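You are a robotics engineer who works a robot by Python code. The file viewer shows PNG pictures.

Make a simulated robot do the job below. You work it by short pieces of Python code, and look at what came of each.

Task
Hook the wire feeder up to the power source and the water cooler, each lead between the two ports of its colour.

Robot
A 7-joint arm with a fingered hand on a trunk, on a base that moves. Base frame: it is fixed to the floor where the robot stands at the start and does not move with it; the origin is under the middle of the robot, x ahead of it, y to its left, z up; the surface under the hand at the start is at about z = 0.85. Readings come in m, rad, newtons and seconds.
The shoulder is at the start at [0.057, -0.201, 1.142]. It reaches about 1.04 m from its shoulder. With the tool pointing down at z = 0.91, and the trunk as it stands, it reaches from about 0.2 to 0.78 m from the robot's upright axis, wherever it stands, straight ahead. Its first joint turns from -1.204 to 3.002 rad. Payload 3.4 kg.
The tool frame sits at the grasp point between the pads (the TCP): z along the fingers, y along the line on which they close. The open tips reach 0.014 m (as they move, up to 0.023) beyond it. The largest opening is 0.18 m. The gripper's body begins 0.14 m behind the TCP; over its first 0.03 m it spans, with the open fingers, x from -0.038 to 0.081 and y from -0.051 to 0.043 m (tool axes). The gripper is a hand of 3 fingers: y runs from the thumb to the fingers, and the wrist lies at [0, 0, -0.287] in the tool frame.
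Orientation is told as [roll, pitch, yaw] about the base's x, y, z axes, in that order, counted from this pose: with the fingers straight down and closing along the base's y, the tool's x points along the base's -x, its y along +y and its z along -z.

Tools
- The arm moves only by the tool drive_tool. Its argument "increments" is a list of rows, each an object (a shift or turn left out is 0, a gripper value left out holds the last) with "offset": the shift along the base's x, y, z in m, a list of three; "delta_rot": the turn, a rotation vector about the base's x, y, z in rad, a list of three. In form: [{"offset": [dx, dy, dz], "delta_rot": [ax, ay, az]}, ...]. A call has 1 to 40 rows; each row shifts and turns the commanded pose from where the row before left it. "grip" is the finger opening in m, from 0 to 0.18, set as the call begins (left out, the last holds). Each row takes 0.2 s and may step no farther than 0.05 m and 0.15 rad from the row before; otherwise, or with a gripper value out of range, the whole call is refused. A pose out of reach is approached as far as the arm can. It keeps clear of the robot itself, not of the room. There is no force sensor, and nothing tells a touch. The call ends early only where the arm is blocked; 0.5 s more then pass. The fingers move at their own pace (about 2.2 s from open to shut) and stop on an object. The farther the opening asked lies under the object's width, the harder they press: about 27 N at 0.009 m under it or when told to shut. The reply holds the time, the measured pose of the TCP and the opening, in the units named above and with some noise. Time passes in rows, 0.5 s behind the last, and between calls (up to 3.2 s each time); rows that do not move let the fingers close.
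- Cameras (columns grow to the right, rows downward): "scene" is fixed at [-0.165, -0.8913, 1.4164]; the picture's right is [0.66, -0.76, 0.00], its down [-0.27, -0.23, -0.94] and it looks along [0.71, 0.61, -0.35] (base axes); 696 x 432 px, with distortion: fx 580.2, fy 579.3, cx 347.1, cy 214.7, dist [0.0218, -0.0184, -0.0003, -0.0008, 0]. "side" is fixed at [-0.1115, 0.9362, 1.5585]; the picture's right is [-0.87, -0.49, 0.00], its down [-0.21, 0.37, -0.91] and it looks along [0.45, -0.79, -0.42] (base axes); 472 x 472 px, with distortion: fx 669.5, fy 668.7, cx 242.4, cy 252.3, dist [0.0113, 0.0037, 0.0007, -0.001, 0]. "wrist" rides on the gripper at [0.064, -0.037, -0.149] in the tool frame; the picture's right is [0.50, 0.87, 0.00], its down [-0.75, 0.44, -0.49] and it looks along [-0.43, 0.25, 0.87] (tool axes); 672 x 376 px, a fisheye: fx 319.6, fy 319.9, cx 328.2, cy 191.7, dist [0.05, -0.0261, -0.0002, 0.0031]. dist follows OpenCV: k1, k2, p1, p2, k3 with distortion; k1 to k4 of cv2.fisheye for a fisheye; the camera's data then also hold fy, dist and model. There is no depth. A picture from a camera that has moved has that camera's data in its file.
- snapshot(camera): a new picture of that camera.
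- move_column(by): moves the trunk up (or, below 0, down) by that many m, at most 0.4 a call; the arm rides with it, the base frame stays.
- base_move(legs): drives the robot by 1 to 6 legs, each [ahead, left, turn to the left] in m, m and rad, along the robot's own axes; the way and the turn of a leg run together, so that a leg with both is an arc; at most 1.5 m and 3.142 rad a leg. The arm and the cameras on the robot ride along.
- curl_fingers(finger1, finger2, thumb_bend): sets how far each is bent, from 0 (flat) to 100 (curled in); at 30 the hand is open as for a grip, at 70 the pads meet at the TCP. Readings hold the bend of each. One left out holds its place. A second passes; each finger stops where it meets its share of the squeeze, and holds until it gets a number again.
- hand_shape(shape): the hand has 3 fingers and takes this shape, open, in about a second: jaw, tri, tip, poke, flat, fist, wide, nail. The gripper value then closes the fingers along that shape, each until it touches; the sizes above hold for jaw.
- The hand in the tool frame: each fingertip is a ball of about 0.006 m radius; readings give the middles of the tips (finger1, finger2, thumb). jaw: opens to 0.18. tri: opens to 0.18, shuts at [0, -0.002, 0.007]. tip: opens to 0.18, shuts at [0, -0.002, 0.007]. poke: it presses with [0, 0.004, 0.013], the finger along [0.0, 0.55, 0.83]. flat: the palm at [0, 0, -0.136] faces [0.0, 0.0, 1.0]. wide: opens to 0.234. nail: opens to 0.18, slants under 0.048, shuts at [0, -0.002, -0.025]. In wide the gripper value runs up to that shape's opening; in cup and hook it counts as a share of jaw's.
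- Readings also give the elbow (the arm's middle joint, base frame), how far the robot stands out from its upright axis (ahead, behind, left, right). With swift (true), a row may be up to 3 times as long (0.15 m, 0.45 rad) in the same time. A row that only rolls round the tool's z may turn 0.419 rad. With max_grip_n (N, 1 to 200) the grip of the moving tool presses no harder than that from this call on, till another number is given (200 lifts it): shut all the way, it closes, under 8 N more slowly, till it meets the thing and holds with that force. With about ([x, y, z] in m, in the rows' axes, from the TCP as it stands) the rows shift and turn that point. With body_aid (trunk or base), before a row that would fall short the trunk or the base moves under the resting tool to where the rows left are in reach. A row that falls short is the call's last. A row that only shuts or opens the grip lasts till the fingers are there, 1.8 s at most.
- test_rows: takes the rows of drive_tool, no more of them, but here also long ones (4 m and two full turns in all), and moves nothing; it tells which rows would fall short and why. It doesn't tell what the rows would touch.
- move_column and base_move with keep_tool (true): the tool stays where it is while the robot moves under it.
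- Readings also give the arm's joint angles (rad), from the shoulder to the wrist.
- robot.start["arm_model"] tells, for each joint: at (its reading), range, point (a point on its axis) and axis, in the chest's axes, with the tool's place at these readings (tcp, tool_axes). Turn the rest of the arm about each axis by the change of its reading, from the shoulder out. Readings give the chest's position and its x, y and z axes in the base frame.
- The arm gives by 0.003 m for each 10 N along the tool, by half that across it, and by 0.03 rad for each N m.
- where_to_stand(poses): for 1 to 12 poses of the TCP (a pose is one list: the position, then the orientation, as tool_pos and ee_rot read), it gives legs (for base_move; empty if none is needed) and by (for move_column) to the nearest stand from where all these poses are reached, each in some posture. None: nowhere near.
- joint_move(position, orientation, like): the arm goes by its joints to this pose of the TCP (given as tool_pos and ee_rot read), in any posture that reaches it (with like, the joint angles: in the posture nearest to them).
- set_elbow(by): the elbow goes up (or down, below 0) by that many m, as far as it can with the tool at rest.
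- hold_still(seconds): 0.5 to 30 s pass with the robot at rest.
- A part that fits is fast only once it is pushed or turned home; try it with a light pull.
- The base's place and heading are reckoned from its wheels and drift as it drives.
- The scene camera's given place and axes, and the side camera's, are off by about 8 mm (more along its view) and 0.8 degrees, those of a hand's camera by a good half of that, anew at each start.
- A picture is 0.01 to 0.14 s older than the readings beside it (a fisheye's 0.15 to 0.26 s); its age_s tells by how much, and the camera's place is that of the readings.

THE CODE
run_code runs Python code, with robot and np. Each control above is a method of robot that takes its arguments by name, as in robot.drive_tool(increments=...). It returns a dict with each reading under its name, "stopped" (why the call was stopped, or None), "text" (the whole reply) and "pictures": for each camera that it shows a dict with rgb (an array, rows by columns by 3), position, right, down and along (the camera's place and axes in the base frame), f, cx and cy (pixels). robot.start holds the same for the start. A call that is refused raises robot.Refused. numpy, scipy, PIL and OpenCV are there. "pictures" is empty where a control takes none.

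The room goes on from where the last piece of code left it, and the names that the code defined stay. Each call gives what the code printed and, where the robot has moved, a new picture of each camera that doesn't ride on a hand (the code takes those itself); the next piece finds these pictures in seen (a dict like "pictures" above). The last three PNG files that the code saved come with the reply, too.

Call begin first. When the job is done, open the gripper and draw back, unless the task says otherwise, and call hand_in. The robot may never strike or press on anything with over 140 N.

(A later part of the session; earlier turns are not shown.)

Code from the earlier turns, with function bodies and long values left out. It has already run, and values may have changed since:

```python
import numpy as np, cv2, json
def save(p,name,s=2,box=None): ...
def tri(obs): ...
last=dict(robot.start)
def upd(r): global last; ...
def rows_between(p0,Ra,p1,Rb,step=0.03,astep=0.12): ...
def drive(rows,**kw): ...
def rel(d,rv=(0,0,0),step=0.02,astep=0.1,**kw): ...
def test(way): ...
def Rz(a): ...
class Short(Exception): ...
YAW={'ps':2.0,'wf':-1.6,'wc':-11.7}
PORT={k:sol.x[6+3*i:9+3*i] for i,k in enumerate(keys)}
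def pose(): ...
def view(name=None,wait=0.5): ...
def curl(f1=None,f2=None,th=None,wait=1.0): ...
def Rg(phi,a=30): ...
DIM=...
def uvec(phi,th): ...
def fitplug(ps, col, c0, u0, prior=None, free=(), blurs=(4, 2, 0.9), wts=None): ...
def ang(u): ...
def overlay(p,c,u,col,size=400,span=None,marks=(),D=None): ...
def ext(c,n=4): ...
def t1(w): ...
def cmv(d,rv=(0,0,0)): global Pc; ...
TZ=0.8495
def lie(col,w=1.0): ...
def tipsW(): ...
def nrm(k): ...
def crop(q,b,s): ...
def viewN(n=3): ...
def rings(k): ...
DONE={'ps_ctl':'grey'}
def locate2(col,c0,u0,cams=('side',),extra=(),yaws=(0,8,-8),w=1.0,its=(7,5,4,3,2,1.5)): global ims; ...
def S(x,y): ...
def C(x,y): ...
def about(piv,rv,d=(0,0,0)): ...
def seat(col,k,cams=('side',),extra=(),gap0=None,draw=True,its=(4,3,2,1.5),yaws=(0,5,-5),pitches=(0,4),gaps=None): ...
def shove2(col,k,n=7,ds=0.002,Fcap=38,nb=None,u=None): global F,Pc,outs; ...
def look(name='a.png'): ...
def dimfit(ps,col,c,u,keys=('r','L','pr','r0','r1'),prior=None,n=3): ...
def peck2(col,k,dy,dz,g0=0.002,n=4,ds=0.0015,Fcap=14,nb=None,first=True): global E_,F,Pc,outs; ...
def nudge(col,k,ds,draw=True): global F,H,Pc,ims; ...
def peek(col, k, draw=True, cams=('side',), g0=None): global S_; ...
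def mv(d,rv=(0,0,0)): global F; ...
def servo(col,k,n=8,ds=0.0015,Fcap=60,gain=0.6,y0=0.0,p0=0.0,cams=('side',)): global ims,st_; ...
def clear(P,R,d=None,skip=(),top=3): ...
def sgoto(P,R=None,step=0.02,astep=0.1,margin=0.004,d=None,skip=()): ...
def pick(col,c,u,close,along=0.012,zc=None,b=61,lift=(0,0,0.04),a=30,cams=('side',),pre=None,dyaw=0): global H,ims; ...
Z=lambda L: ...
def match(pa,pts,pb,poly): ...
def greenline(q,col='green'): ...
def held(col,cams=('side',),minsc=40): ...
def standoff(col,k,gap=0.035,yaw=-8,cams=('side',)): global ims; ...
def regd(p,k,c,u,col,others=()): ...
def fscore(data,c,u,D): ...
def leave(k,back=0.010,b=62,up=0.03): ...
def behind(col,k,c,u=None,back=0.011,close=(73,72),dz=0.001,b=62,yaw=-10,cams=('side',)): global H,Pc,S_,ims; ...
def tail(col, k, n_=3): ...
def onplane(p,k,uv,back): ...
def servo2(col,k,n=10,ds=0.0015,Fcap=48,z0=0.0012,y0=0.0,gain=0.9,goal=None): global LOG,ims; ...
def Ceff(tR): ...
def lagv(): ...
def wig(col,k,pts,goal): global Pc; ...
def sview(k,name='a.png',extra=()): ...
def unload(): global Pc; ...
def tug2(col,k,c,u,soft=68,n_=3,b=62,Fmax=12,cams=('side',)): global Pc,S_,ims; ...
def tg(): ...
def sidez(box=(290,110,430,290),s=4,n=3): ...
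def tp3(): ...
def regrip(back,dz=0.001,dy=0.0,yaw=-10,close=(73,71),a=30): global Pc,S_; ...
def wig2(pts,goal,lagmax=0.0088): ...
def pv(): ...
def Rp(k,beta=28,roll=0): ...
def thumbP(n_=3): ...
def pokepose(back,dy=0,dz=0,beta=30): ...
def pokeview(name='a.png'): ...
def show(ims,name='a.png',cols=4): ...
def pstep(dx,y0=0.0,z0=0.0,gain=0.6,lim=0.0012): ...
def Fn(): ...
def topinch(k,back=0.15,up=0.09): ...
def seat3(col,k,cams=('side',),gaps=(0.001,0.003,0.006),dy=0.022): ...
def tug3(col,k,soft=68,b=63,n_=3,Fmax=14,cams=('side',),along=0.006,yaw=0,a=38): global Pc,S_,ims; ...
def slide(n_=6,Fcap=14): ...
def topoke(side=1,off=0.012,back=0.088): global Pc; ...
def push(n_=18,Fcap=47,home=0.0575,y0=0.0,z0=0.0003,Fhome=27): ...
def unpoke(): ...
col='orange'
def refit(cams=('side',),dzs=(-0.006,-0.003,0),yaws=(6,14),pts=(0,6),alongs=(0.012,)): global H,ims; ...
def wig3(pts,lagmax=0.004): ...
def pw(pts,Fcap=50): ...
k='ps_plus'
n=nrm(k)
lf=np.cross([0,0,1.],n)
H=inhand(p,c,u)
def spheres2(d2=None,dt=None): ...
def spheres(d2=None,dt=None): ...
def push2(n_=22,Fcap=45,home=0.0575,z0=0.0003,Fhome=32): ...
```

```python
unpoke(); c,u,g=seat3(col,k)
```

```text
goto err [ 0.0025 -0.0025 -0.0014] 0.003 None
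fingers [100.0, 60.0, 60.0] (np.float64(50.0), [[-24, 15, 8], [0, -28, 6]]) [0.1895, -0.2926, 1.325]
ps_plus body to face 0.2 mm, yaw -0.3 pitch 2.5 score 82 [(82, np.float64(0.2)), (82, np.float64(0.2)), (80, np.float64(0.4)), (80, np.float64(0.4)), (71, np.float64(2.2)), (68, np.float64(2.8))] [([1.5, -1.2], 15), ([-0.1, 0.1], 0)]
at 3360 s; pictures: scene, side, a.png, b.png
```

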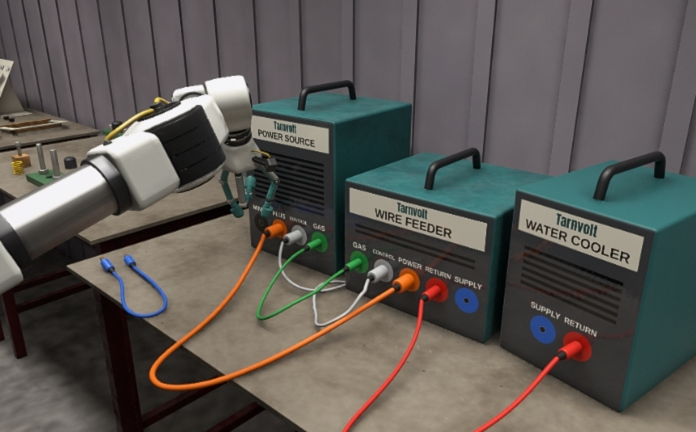

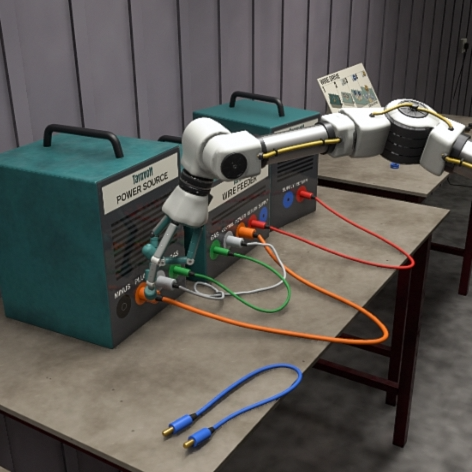

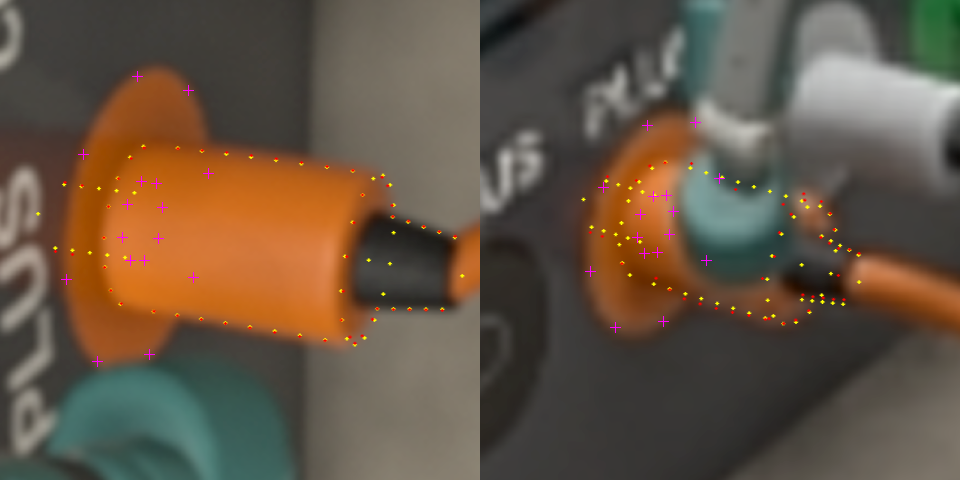

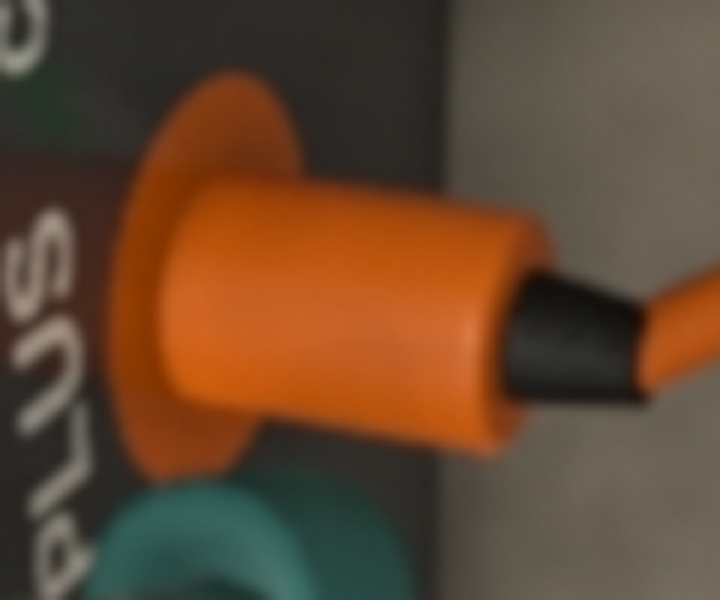

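```python
sgoto(PORT[k]-n*0.085+[0,0,0.05],Rg(YAW[k[:2]]+5,35),step=0.012)
g=tug3(col,k,soft=68,b=60,along=0.010,yaw=-5,a=35,n_=4,Fmax=10); c,u,g=seat3(col,k); DONE[k]='orange'
```

```text
[(0.0068, 'thc', 'ps_ctl'), (0.0103, 'f2p', 'ps'), (0.0108, 'f2c', 'ps')]
[100.0, 63.0, 68.0] [[25.3, 16.7, -2.4], [29.3, -14.8, -0.2]]
short 1.7 yaw -0.8 pitch 2.3 sc 74 [1.7, 1.3, 1.3]
d [-0.9  0.7 -1.5] F [-3. -5.  5.] [[-16, 14, 11], [0, -15, 9]] short 1.6 yaw -0.8 pitch 2.9 sc 75 [1.6, 1.5, 0.8]
[[26.3, 17.5, -3.9], [29.9, -15.0, -1.9]]
d [-0.4 -0.1 -0.1] F [-12.  -5.   3.] [[-16, 15, 11], [0, -15, 9]] short 1.2 yaw -0.7 pitch 2.5 sc 74 [1.7, 1.2, 0.9]
[[26.4, 19.0, -4.1], [30.4, -14.1, -2.2]]
leave [(0.0073, 'thc', 'ps_ctl'), (0.0118, 'thk', 'ps_ctl'), (0.0142, 'f2p', 'ps')]
ps_plus body to face 0.9 mm, yaw -2.1 pitch 3.8 score 79 [(79, np.float64(0.9)), (79, np.float64(0.9)), (78, np.float64(0.9)), (79, np.float64(0.9)), (70, np.float64(2.0)), (67, np.float64(3.0))] [([4.5, -0.5], 15), ([-0.1, 0.1], 0)]
at 3384 s; pictures: scene, side, c.png, a.png, b.png
```

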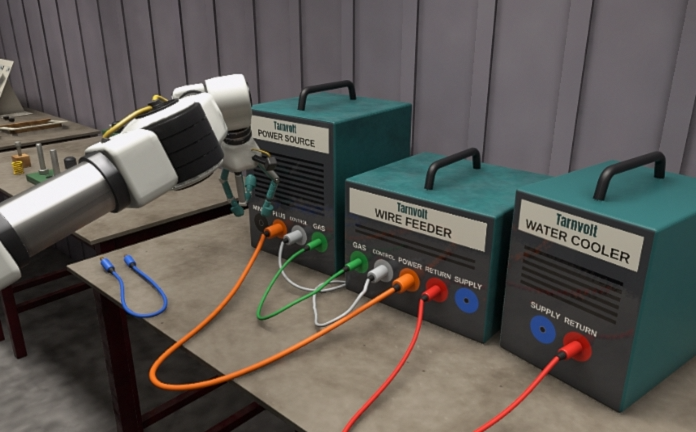

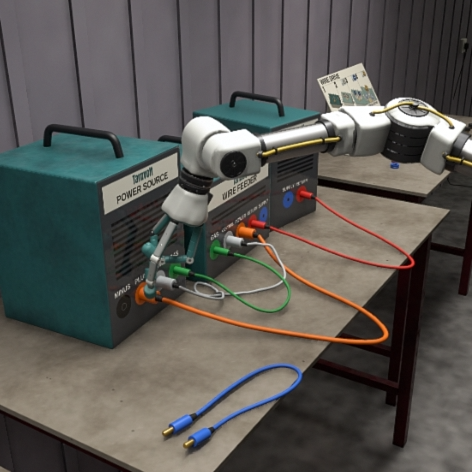

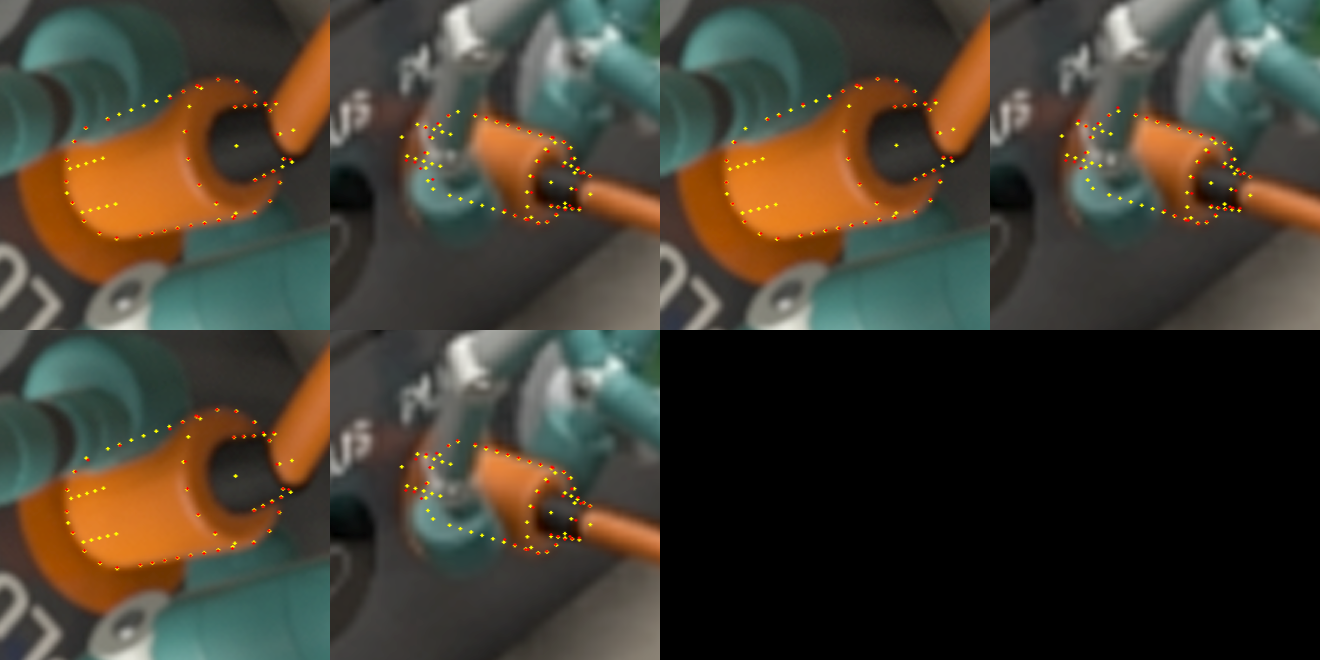

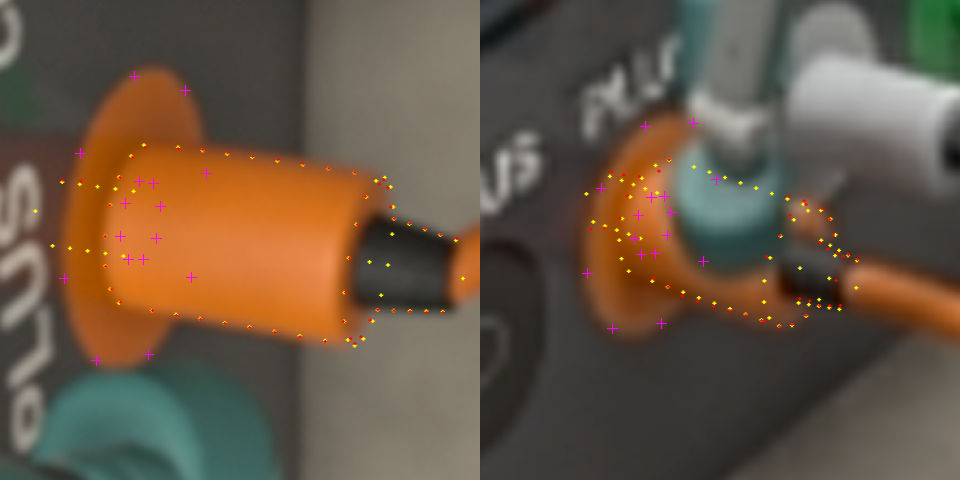

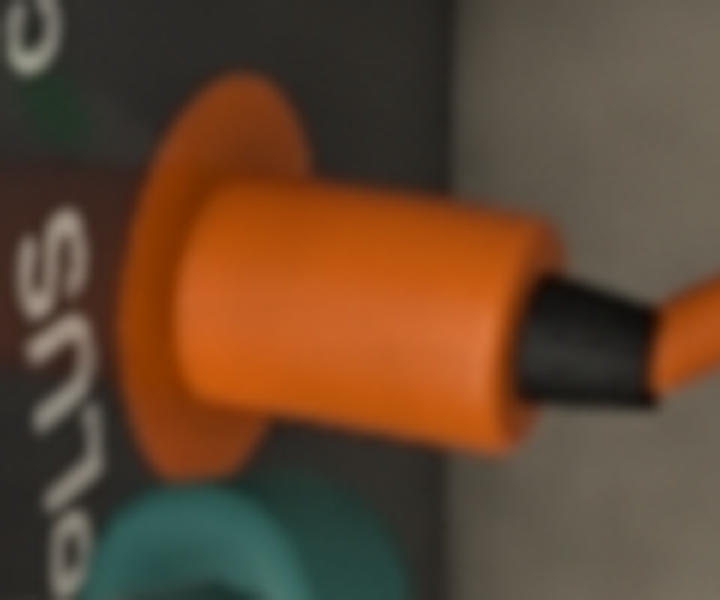

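```python
col='blue'; D=DIM[col]
w=[(np.array([0.50,0.08,1.02]),Rg(35,30)),(np.array([0.39,0.23,0.95]),Rg(66,30)),(np.array([0.40,0.24,0.862]),Rg(68,30)),(np.array([0.42,0.20,1.1]),Rg(50,32)),(np.array([0.42,0.15,1.35]),Rg(20,40)),(np.array([0.42,-0.2,1.40]),Rg(0,40)),(np.array([0.43,-0.53,1.35]),Rg(-10,40)),(np.array([0.5,-0.5,0.95]),Rg(-10,30))]
print(t1(w))
sgoto(*w[0],step=0.015); sgoto(*w[1],step=0.015); curl(None,60,60,wait=0.5); p=viewN(3); save(p,'b.png',1.5)
B=[]
for c0,h in (((0.398,0.231),76),((0.356,0.245),84)):
    c,u,_=fitplug([p],col,np.array([*c0,TZ+0.0085]),uvec(np.radians(h),0),prior=lie(col,2)); B.append((c,u)); print(c,ang(u))
show([overlay(p,c,u,col,500) for c,u in B],'a.png'); print(last['joint angles'])
```

```text
every row is in reach
goto err [ 0.0007 -0.0026  0.0022] 0.005 None
goto err [-0.0019  0.0017 -0.003 ] 0.003 None
[0.394  0.2312 0.858 ] [75.7  2.8]
[0.3519 0.2438 0.858 ] [83.6 10.7]
[2.058, 0.099, -1.815, 1.702, 1.644, -0.857, -1.588]
at 3392 s; pictures: scene, side, b.png, a.png
```

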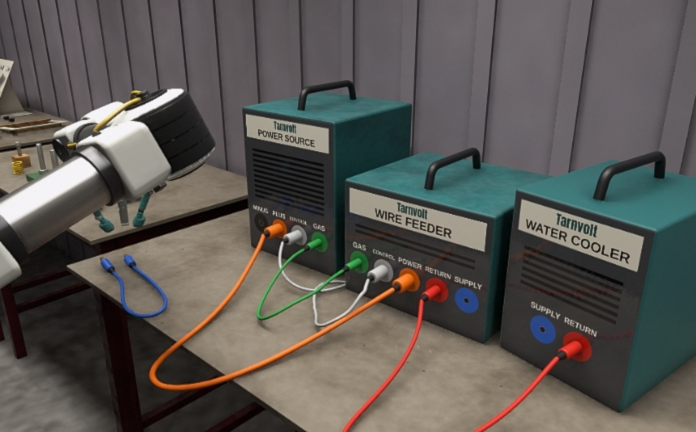

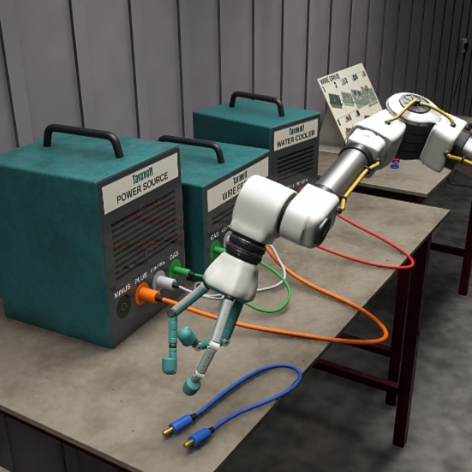

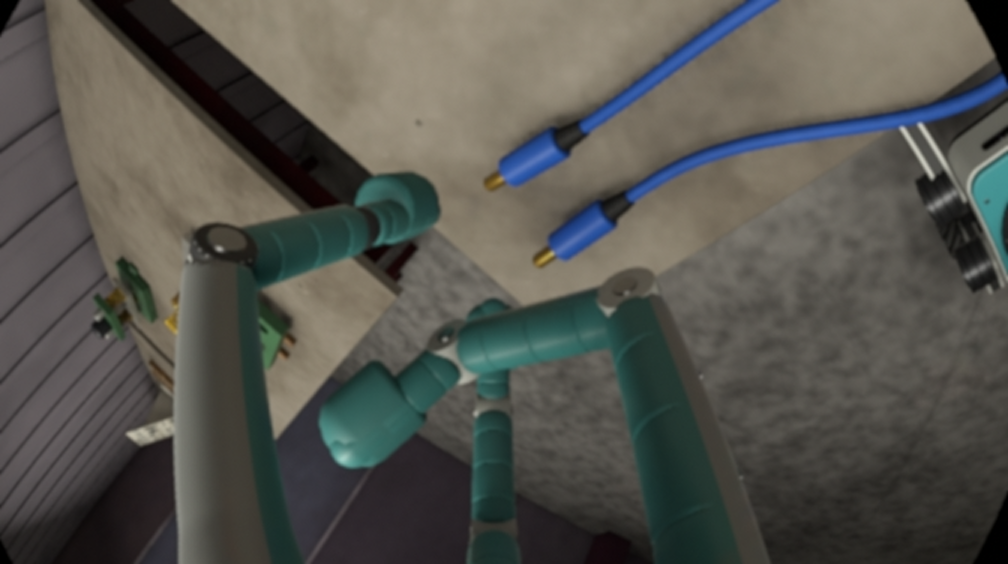

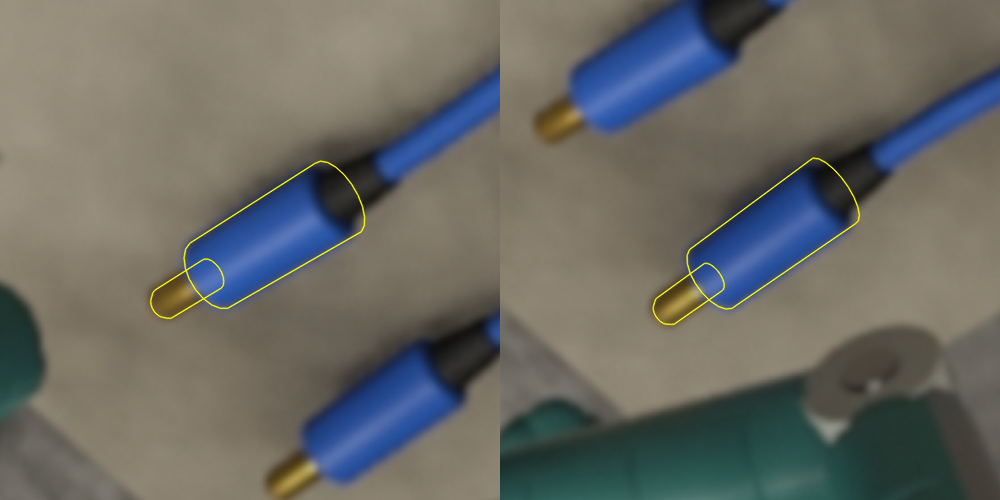

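```python
c,u=B[0]; vs=[]
for y in (35,55,75):
    R_=Rg(y,28); P_=c+u*0.02+[0,0,0.05]+Rz(y)@np.array([0,0.018,0]); sgoto(P_,R_,step=0.012); vs.append(viewN(3))
c,u=dimfit(vs,col,c,u,prior=lie(col,0.3))
```

```text
blue {'r': 0.00833, 'L': 0.03646, 'pr': 0.00341, 'pL': 0.018, 'r0': 0.00636, 'r1': 0.00356} [0.3944 0.2301 0.8589] [75.5  3.9] 127
at 3398 s; pictures: scene, side, a.png
```

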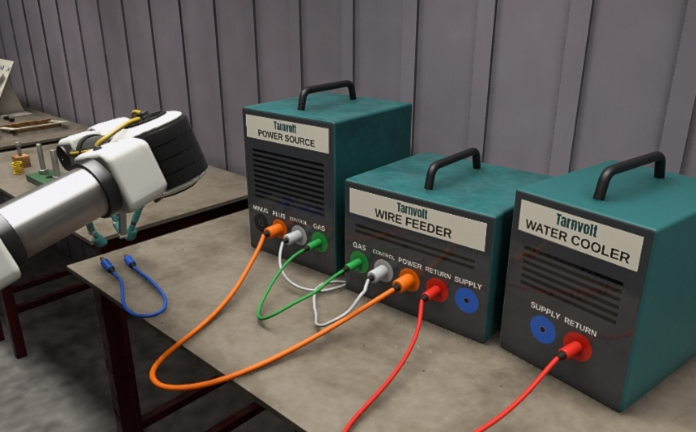

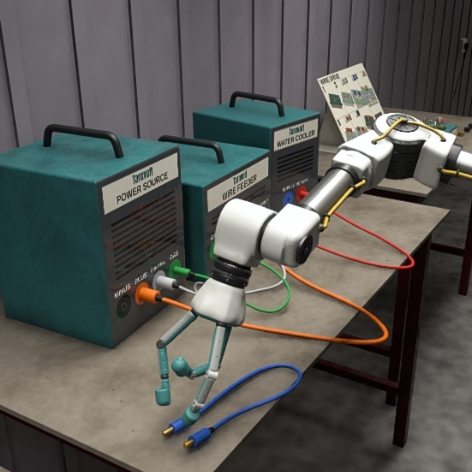

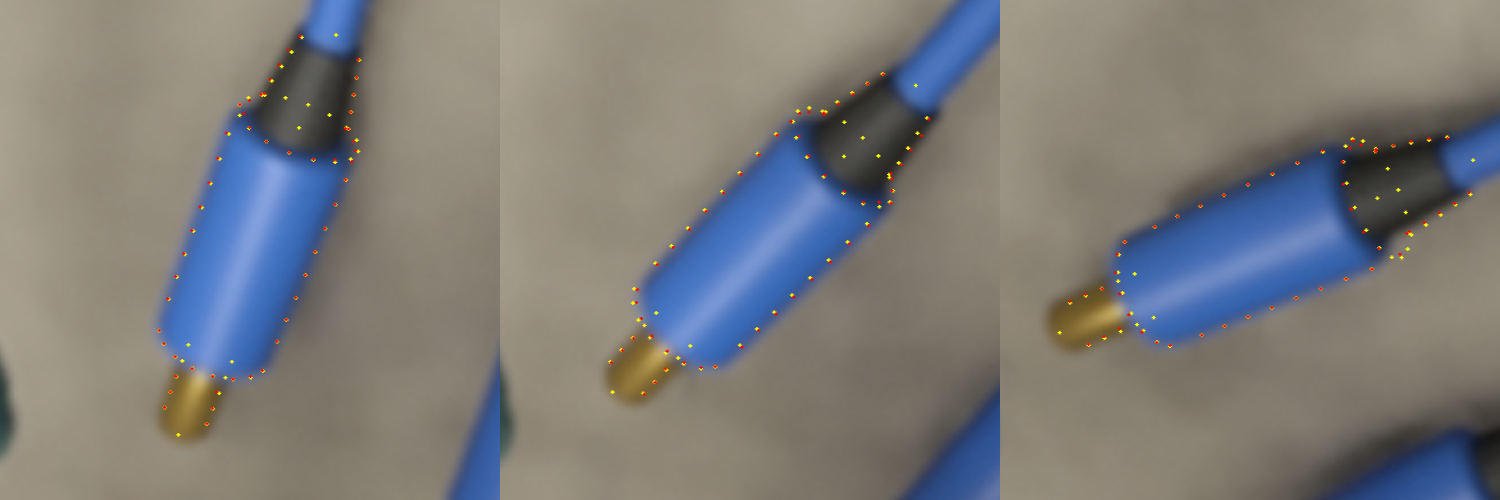

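```python
DIM['blue'].update(r=0.0084,L=0.0368,pr=0.0037,r0=0.0062,r1=0.0035); k='wf_sup'; n=nrm(k); lf=np.cross([0,0,1.],n)
p,c,u=pick(col,c,u,(73,72),along=0.013,pre=(66,66),b=63,dyaw=-8,lift=(0.015,0,0.045)); print(c,ang(u),H,tg())
```

```text
near fit [-0.1  0.8  0. ] [75.5  2.7]
tips [[0.3803, 0.2526, 0.8599], [0.4162, 0.2385, 0.8617]]
closed [[-9.0, 11.0, 8.0], [-1.0, -13.0, 9.0]] [100.0, 67.0, 68.0]
mask fit [0.4059 0.2333 0.8941] [81.5  7.9]
0 0 61 [0.406  0.2322 0.8944] [81.4  9.4]
0 6 61 [0.406  0.2323 0.8943] [81.4  9.7]
0 -6 61 [0.406  0.2322 0.8945] [81.3  9.1]
score 61 c [0.406  0.2322 0.8944] ang [81.4  9.4] hand [ 5.9  4.6 10.2] [-0.909 -0.251  0.333] tips [[-9.0, 11.0, 8.0], [-1.0, -13.0, 9.0]] [100.0, 67.0, 68.0]
along 0.0104
[0.406  0.2322 0.8944] [81.4  9.4] (array([0.0059, 0.0046, 0.0102]), array([-0.9089, -0.2507,  0.3334])) (np.float64(25.3), [[-9, 11, 8], [-1, -13, 9]])
at 3412 s; pictures: scene, side, a.png, b.png
```

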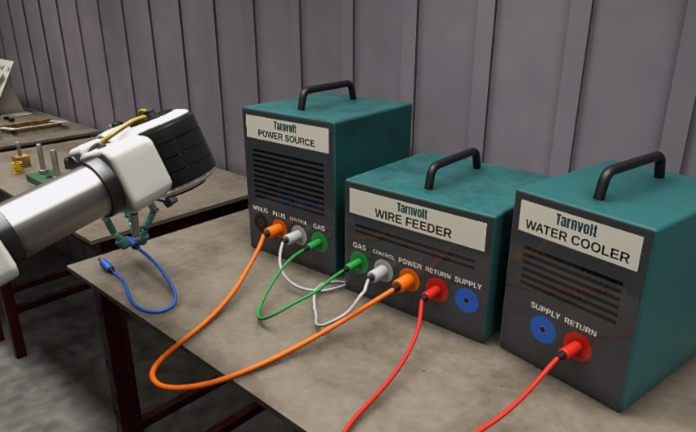

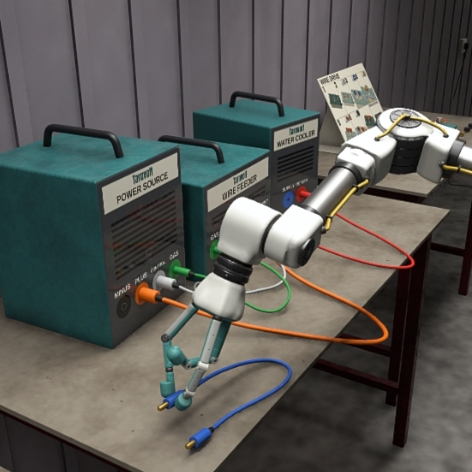

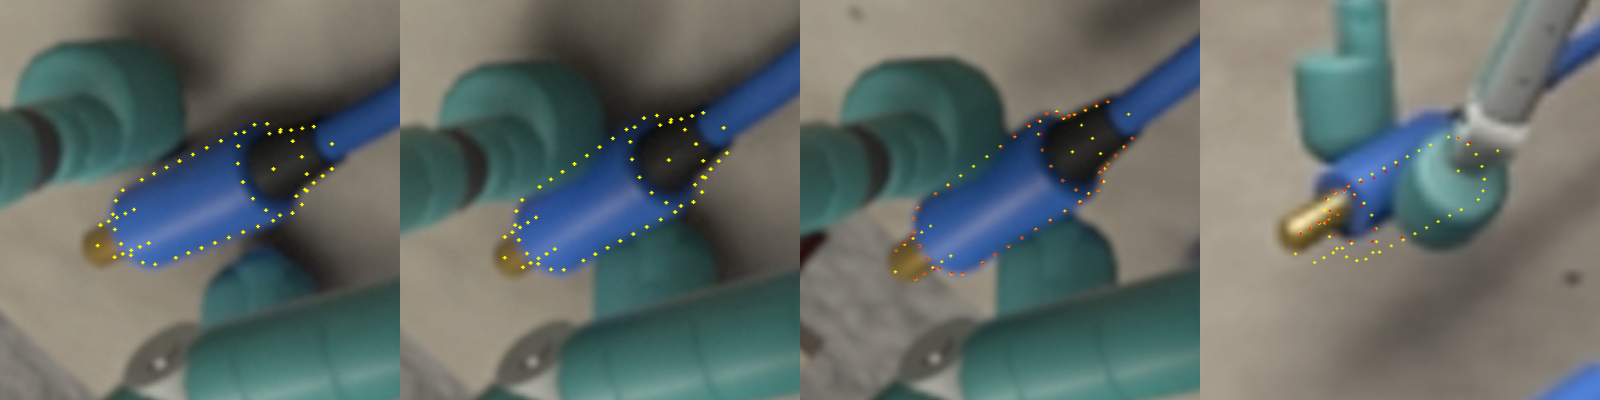

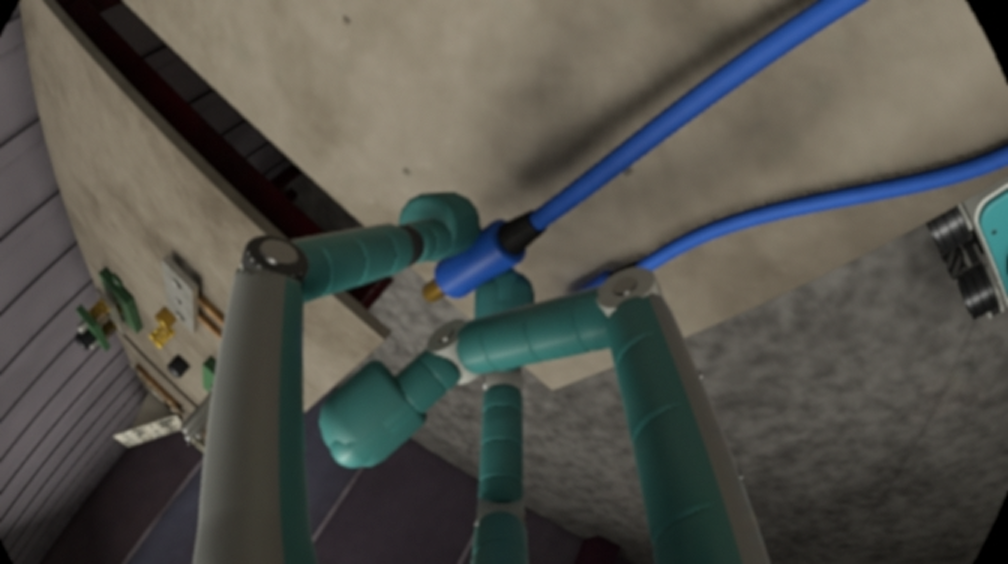

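```python
out=[]
for P,R in (((0.46,0.21,1.0),Rg(55,30)),((0.47,0.19,1.15),Rg(35,35)),((0.46,0.17,1.30),Rg(20,40))):
    sgoto(P,R,step=0.01,astep=0.05); print(tg(),last['elbow']); out.append(crop(ext('scene',1),(60,60,300,350),2.2))
show(out,'a.png',3)
```

```text
(np.float64(25.3), [[-9, 11, 8], [-1, -13, 9]]) [0.2137, -0.2391, 1.2751]
(np.float64(25.3), [[-9, 11, 8], [-1, -13, 9]]) [0.1729, -0.2314, 1.3578]
(np.float64(25.3), [[-9, 11, 8], [-1, -13, 9]]) [0.1207, -0.2045, 1.4206]
at 3423 s; pictures: scene, side, a.png
```

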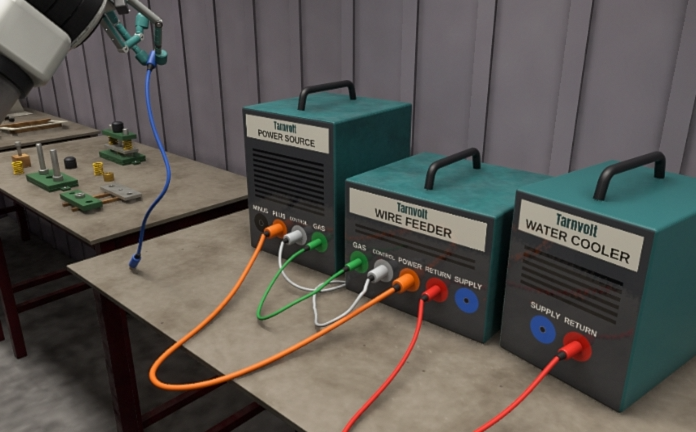

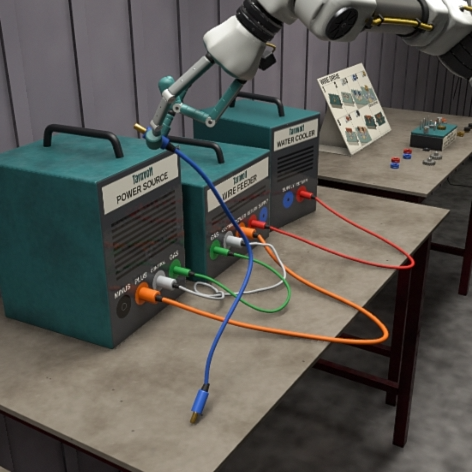

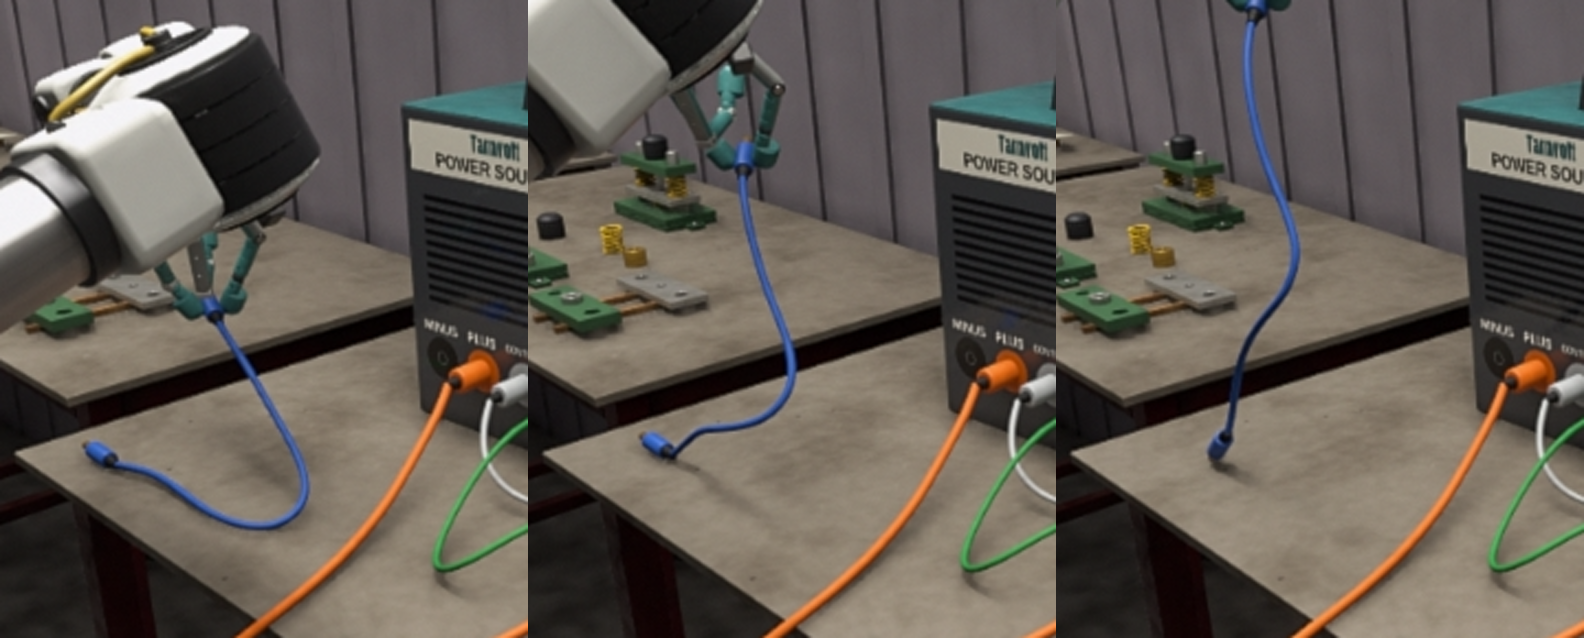

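```python
def smooth(P,R,N=40):
    p0,Ra=pose(); P=np.array(P,float); t=test([(P,R)])
    if not t.startswith('every'): raise Short(t)
    rows=rows_between(p0,Ra,P,R,10,10); off=np.sum([r['offset'] for r in rows],0); rv=np.sum([r['delta_rot'] for r in rows],0)
    s=np.linspace(0,1,N+1); s=10*s**3-15*s**4+6*s**5; ds=np.diff(s)
    r=drive([{'offset':(off*d).tolist(),'delta_rot':(rv*d).tolist()} for d in ds]); print('smooth',(pose()[0]-P).round(3),r['stopped'],last['elbow'],tg())
w=[(np.array([0.42,0.17,1.425]),Rg(10,48)),(np.array([0.41,-0.2,1.425]),Rg(-5,48)),(np.array([0.41,-0.53,1.425]),Rg(-20,48))]; print(t1(w))
smooth(*w[0],N=25); upd(robot.hold_still(seconds=1)); sc=ext('scene',1); sd=ext('side',1); save(sc,'a.png',3,(60,120,300,350))
```

```text
every row is in reach
smooth [ 0.002 -0.001  0.001] None [0.0645, -0.158, 1.458] (np.float64(24.1), [[-8, 10, 8], [-1, -13, 9]])
at 3432 s; pictures: scene, side, a.png
```

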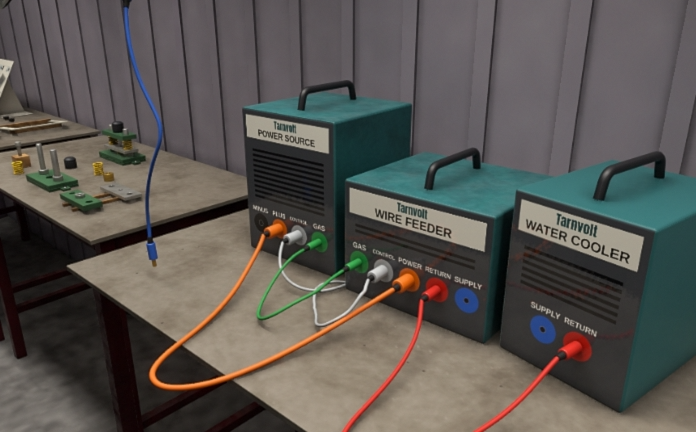

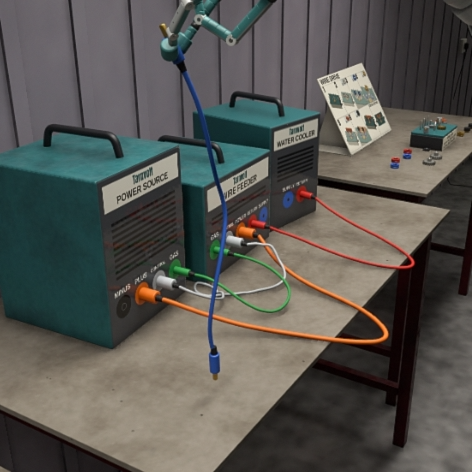

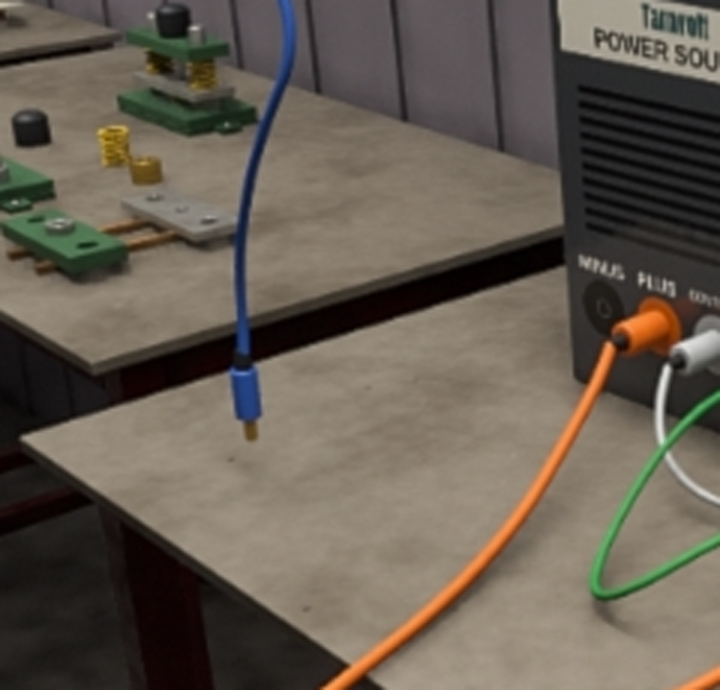

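```python
print(tri([(ext('side',1),np.array([215.,379])),(ext('scene',1),np.array([154.,267]))]))
smooth([0.40,0.15,1.445],Rg(8,50),N=14)
smooth([0.40,-0.20,1.445],Rg(-5,50),N=36); a=crop(ext('scene',1),(150,100,600,432),1.7)
smooth([0.42,-0.535,1.445],Rg(-20,50),N=36); upd(robot.hold_still(seconds=1)); b=crop(ext('scene',1),(150,100,600,432),1.7); show([a,b],'a.png',2)
```

```text
(array([0.4019, 0.1467, 0.8807]), [0.4, 0.4])
smooth [ 0.    -0.001  0.001] None [0.0544, -0.1847, 1.4667] (np.float64(24.1), [[-8, 10, 8], [-1, -13, 9]])
smooth [ 0.003  0.002 -0.   ] None [0.0258, -0.4361, 1.4293] (np.float64(24.1), [[-8, 10, 8], [-1, -13, 9]])
smooth [0.004 0.    0.001] None [-0.0142, -0.5394, 1.3561] (np.float64(24.1), [[-8, 10, 8], [-1, -13, 9]])
at 3455 s; pictures: scene, side, a.png
```

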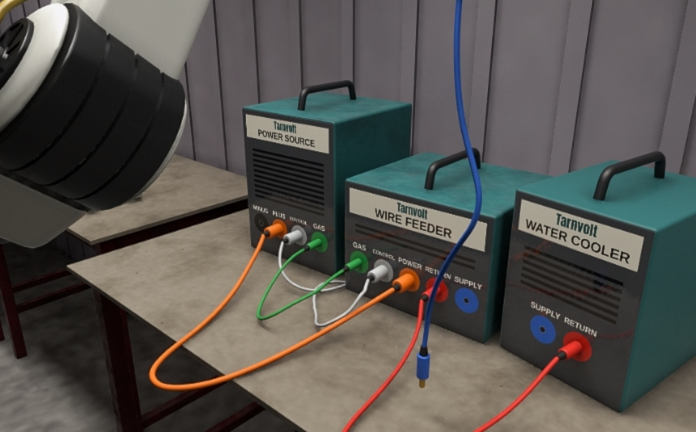

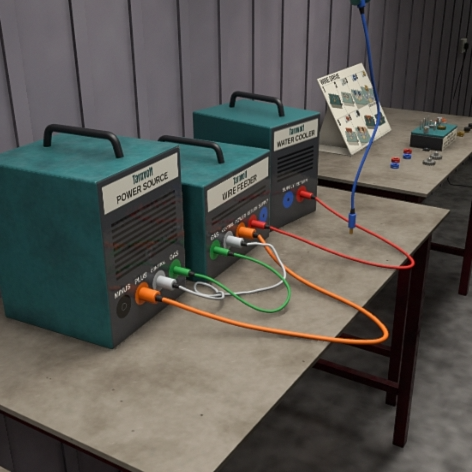

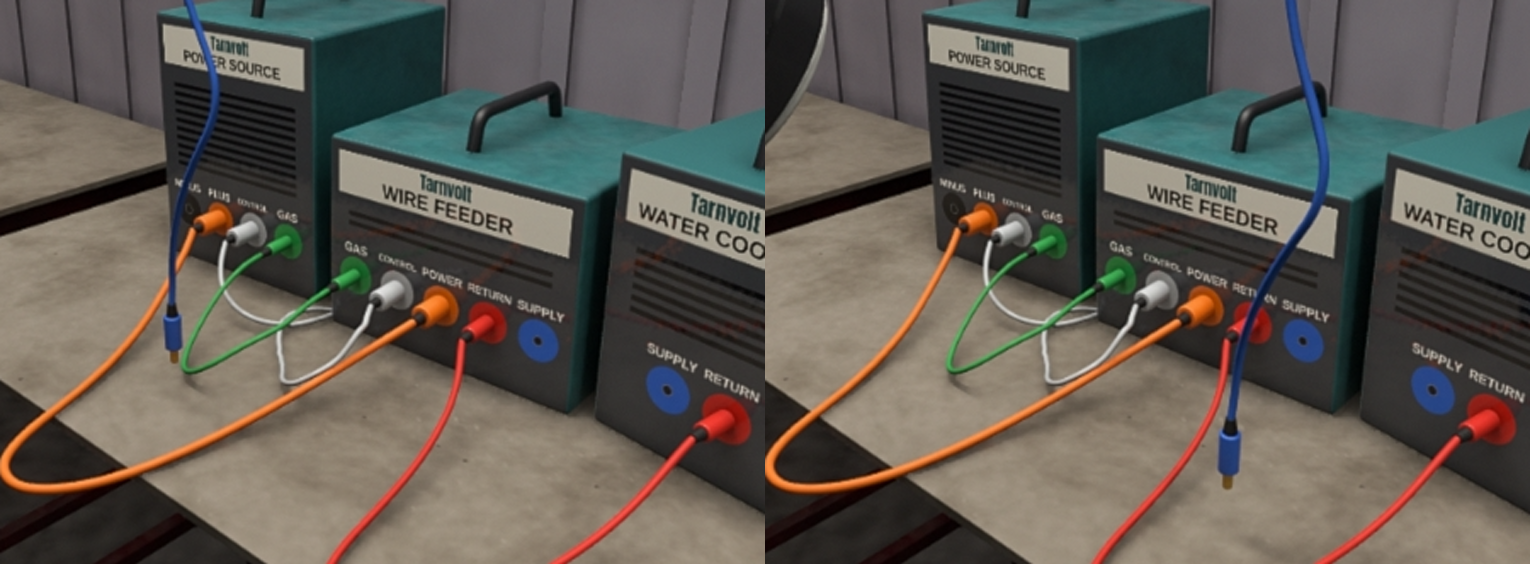

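```python
w=[(np.array([0.53,-0.565,1.42]),Rg(-20,50)),(np.array([0.49,-0.565,1.385]),Rg(-20,50)),(np.array([0.39,-0.56,1.29]),Rg(-15,45)),(np.array([0.34,-0.55,1.16]),Rg(-10,38)),(np.array([0.40,-0.51,1.02]),Rg(-5,32)),(np.array([0.48,-0.50,0.88]),Rg(-5,30))]; print(t1(w))
out=[]; bx=(330,230,600,432)
smooth(*w[0],N=28); out.append(crop(ext('scene',1),bx,2))
smooth(*w[1],N=12); out.append(crop(ext('scene',1),bx,2))
smooth(*w[2],N=16); out.append(crop(ext('scene',1),bx,2)); show(out,'a.png',3)
```

```text
every row is in reach
smooth [ 0.002  0.002 -0.002] None [0.0472, -0.4996, 1.3606] (np.float64(24.1), [[-8, 10, 8], [-1, -13, 9]])
smooth [ 0.001 -0.     0.001] None [0.0077, -0.5468, 1.3286] (np.float64(24.1), [[-8, 10, 8], [-1, -13, 9]])
smooth [-0.002 -0.002 -0.   ] None [-0.0623, -0.6069, 1.2511] (np.float64(24.1), [[-7, 10, 7], [-1, -13, 9]])
at 3468 s; pictures: scene, side, a.png
```

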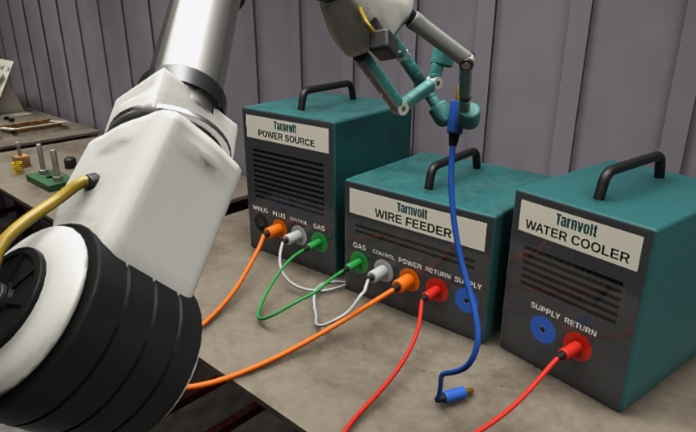

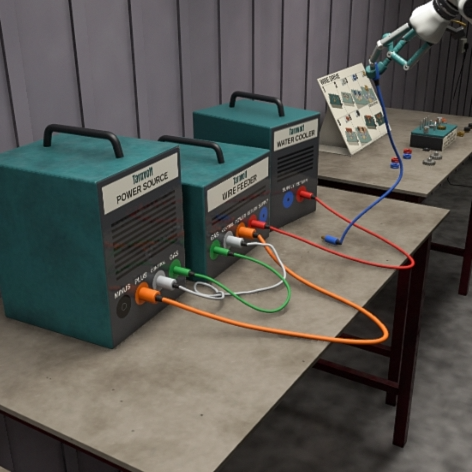

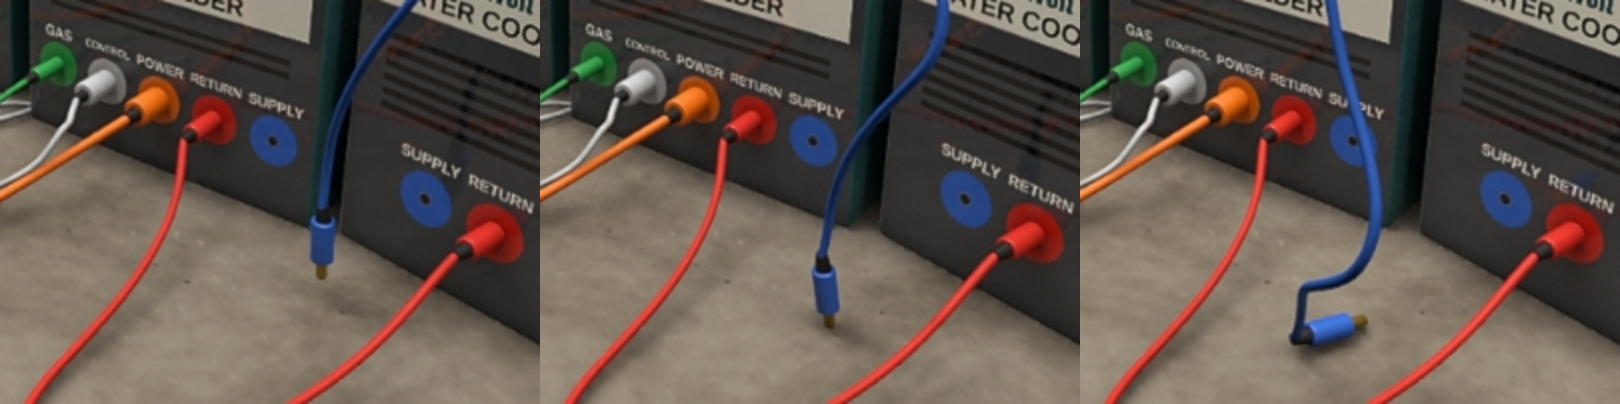

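```python
out=[]
for P,R in (((0.35,-0.51,1.17),Rg(-10,38)),((0.39,-0.485,1.05),Rg(-5,33)),((0.45,-0.485,0.95),Rg(-5,30))):
    smooth(P,R,N=16); out.append(crop(ext('side',1),(270,130,450,300),3))
show(out,'a.png',3); p=view(); save(p,'b.png',1.5)
```

```text
smooth [-0. -0. -0.] None [-0.0954, -0.6229, 1.193] (np.float64(24.1), [[-7, 10, 7], [-1, -13, 9]])
smooth [0.    0.001 0.001] None [-0.083, -0.621, 1.1827] (np.float64(24.1), [[-7, 10, 7], [-1, -13, 9]])
smooth [ 0.001 -0.002  0.   ] None [-0.0373, -0.6125, 1.1824] (np.float64(24.0), [[-8, 10, 6], [-1, -13, 9]])
at 3480 s; pictures: scene, side, a.png, b.png
```

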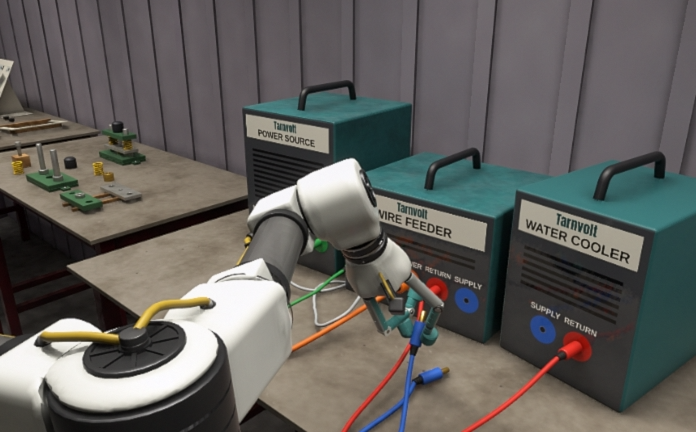

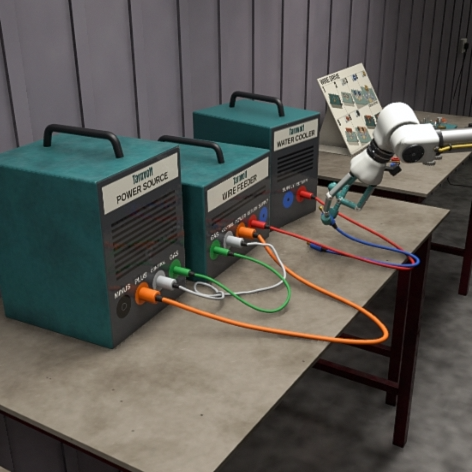

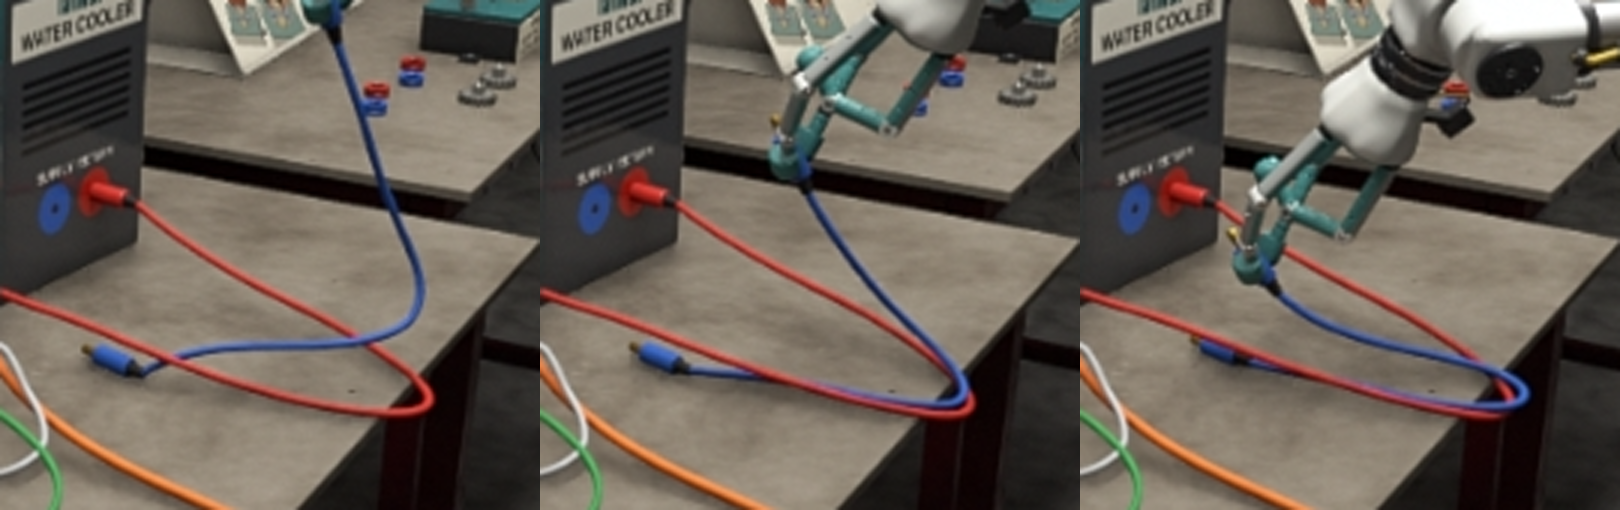

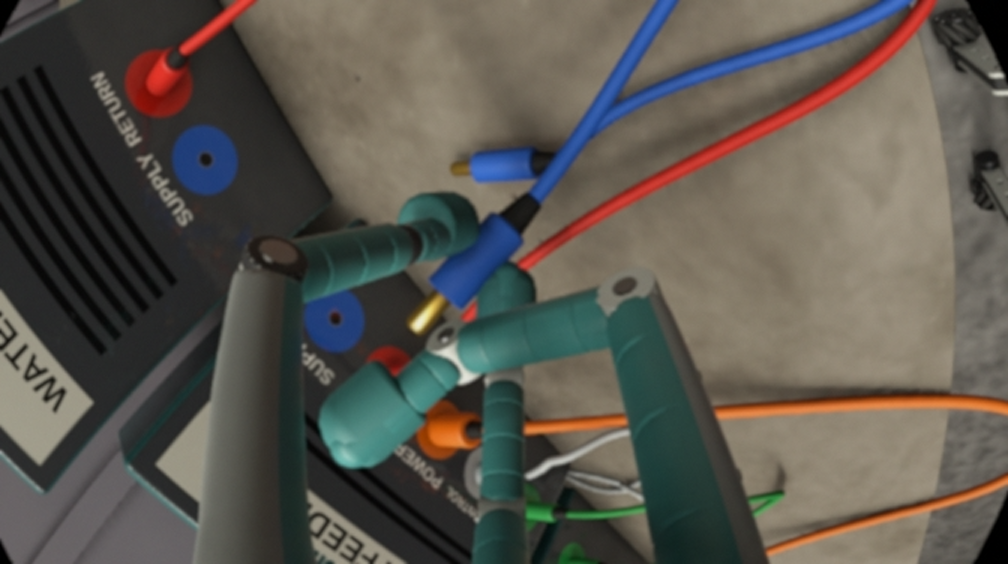

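```python
R_=Rg(-18,28); sgoto([0.485,-0.57,0.92],R_,step=0.008); T=np.array(last['fingertips'])@R_.T; zf=0.8612-T[1:,2].min()
sgoto([0.485,-0.575,zf+0.018],R_,step=0.005); a=view(); sgoto([0.49,-0.576,zf],R_,step=0.003); b=view(); print(tg(),tipsW()[1:].round(4))
curl(None,66,67,wait=0.5); curl(None,62,62,wait=0.5); rel([0,0,0.03],step=0.006); rel([-0.01,0.02,0.04],step=0.01); p=viewN(2)
show([crop(q,(200,70,440,270),2) for q in (a,b)],'a.png',2); save(p,'b.png',1.5)
```

```text
goto err [-0.0002  0.0043 -0.0018] 0.013 None
(np.float64(24.0), [[-8, 10, 6], [-1, -13, 9]]) [[ 0.4977 -0.5662  0.8643]
 [ 0.4961 -0.5902  0.8638]]
at 3495 s; pictures: scene, side, a.png, b.png
```

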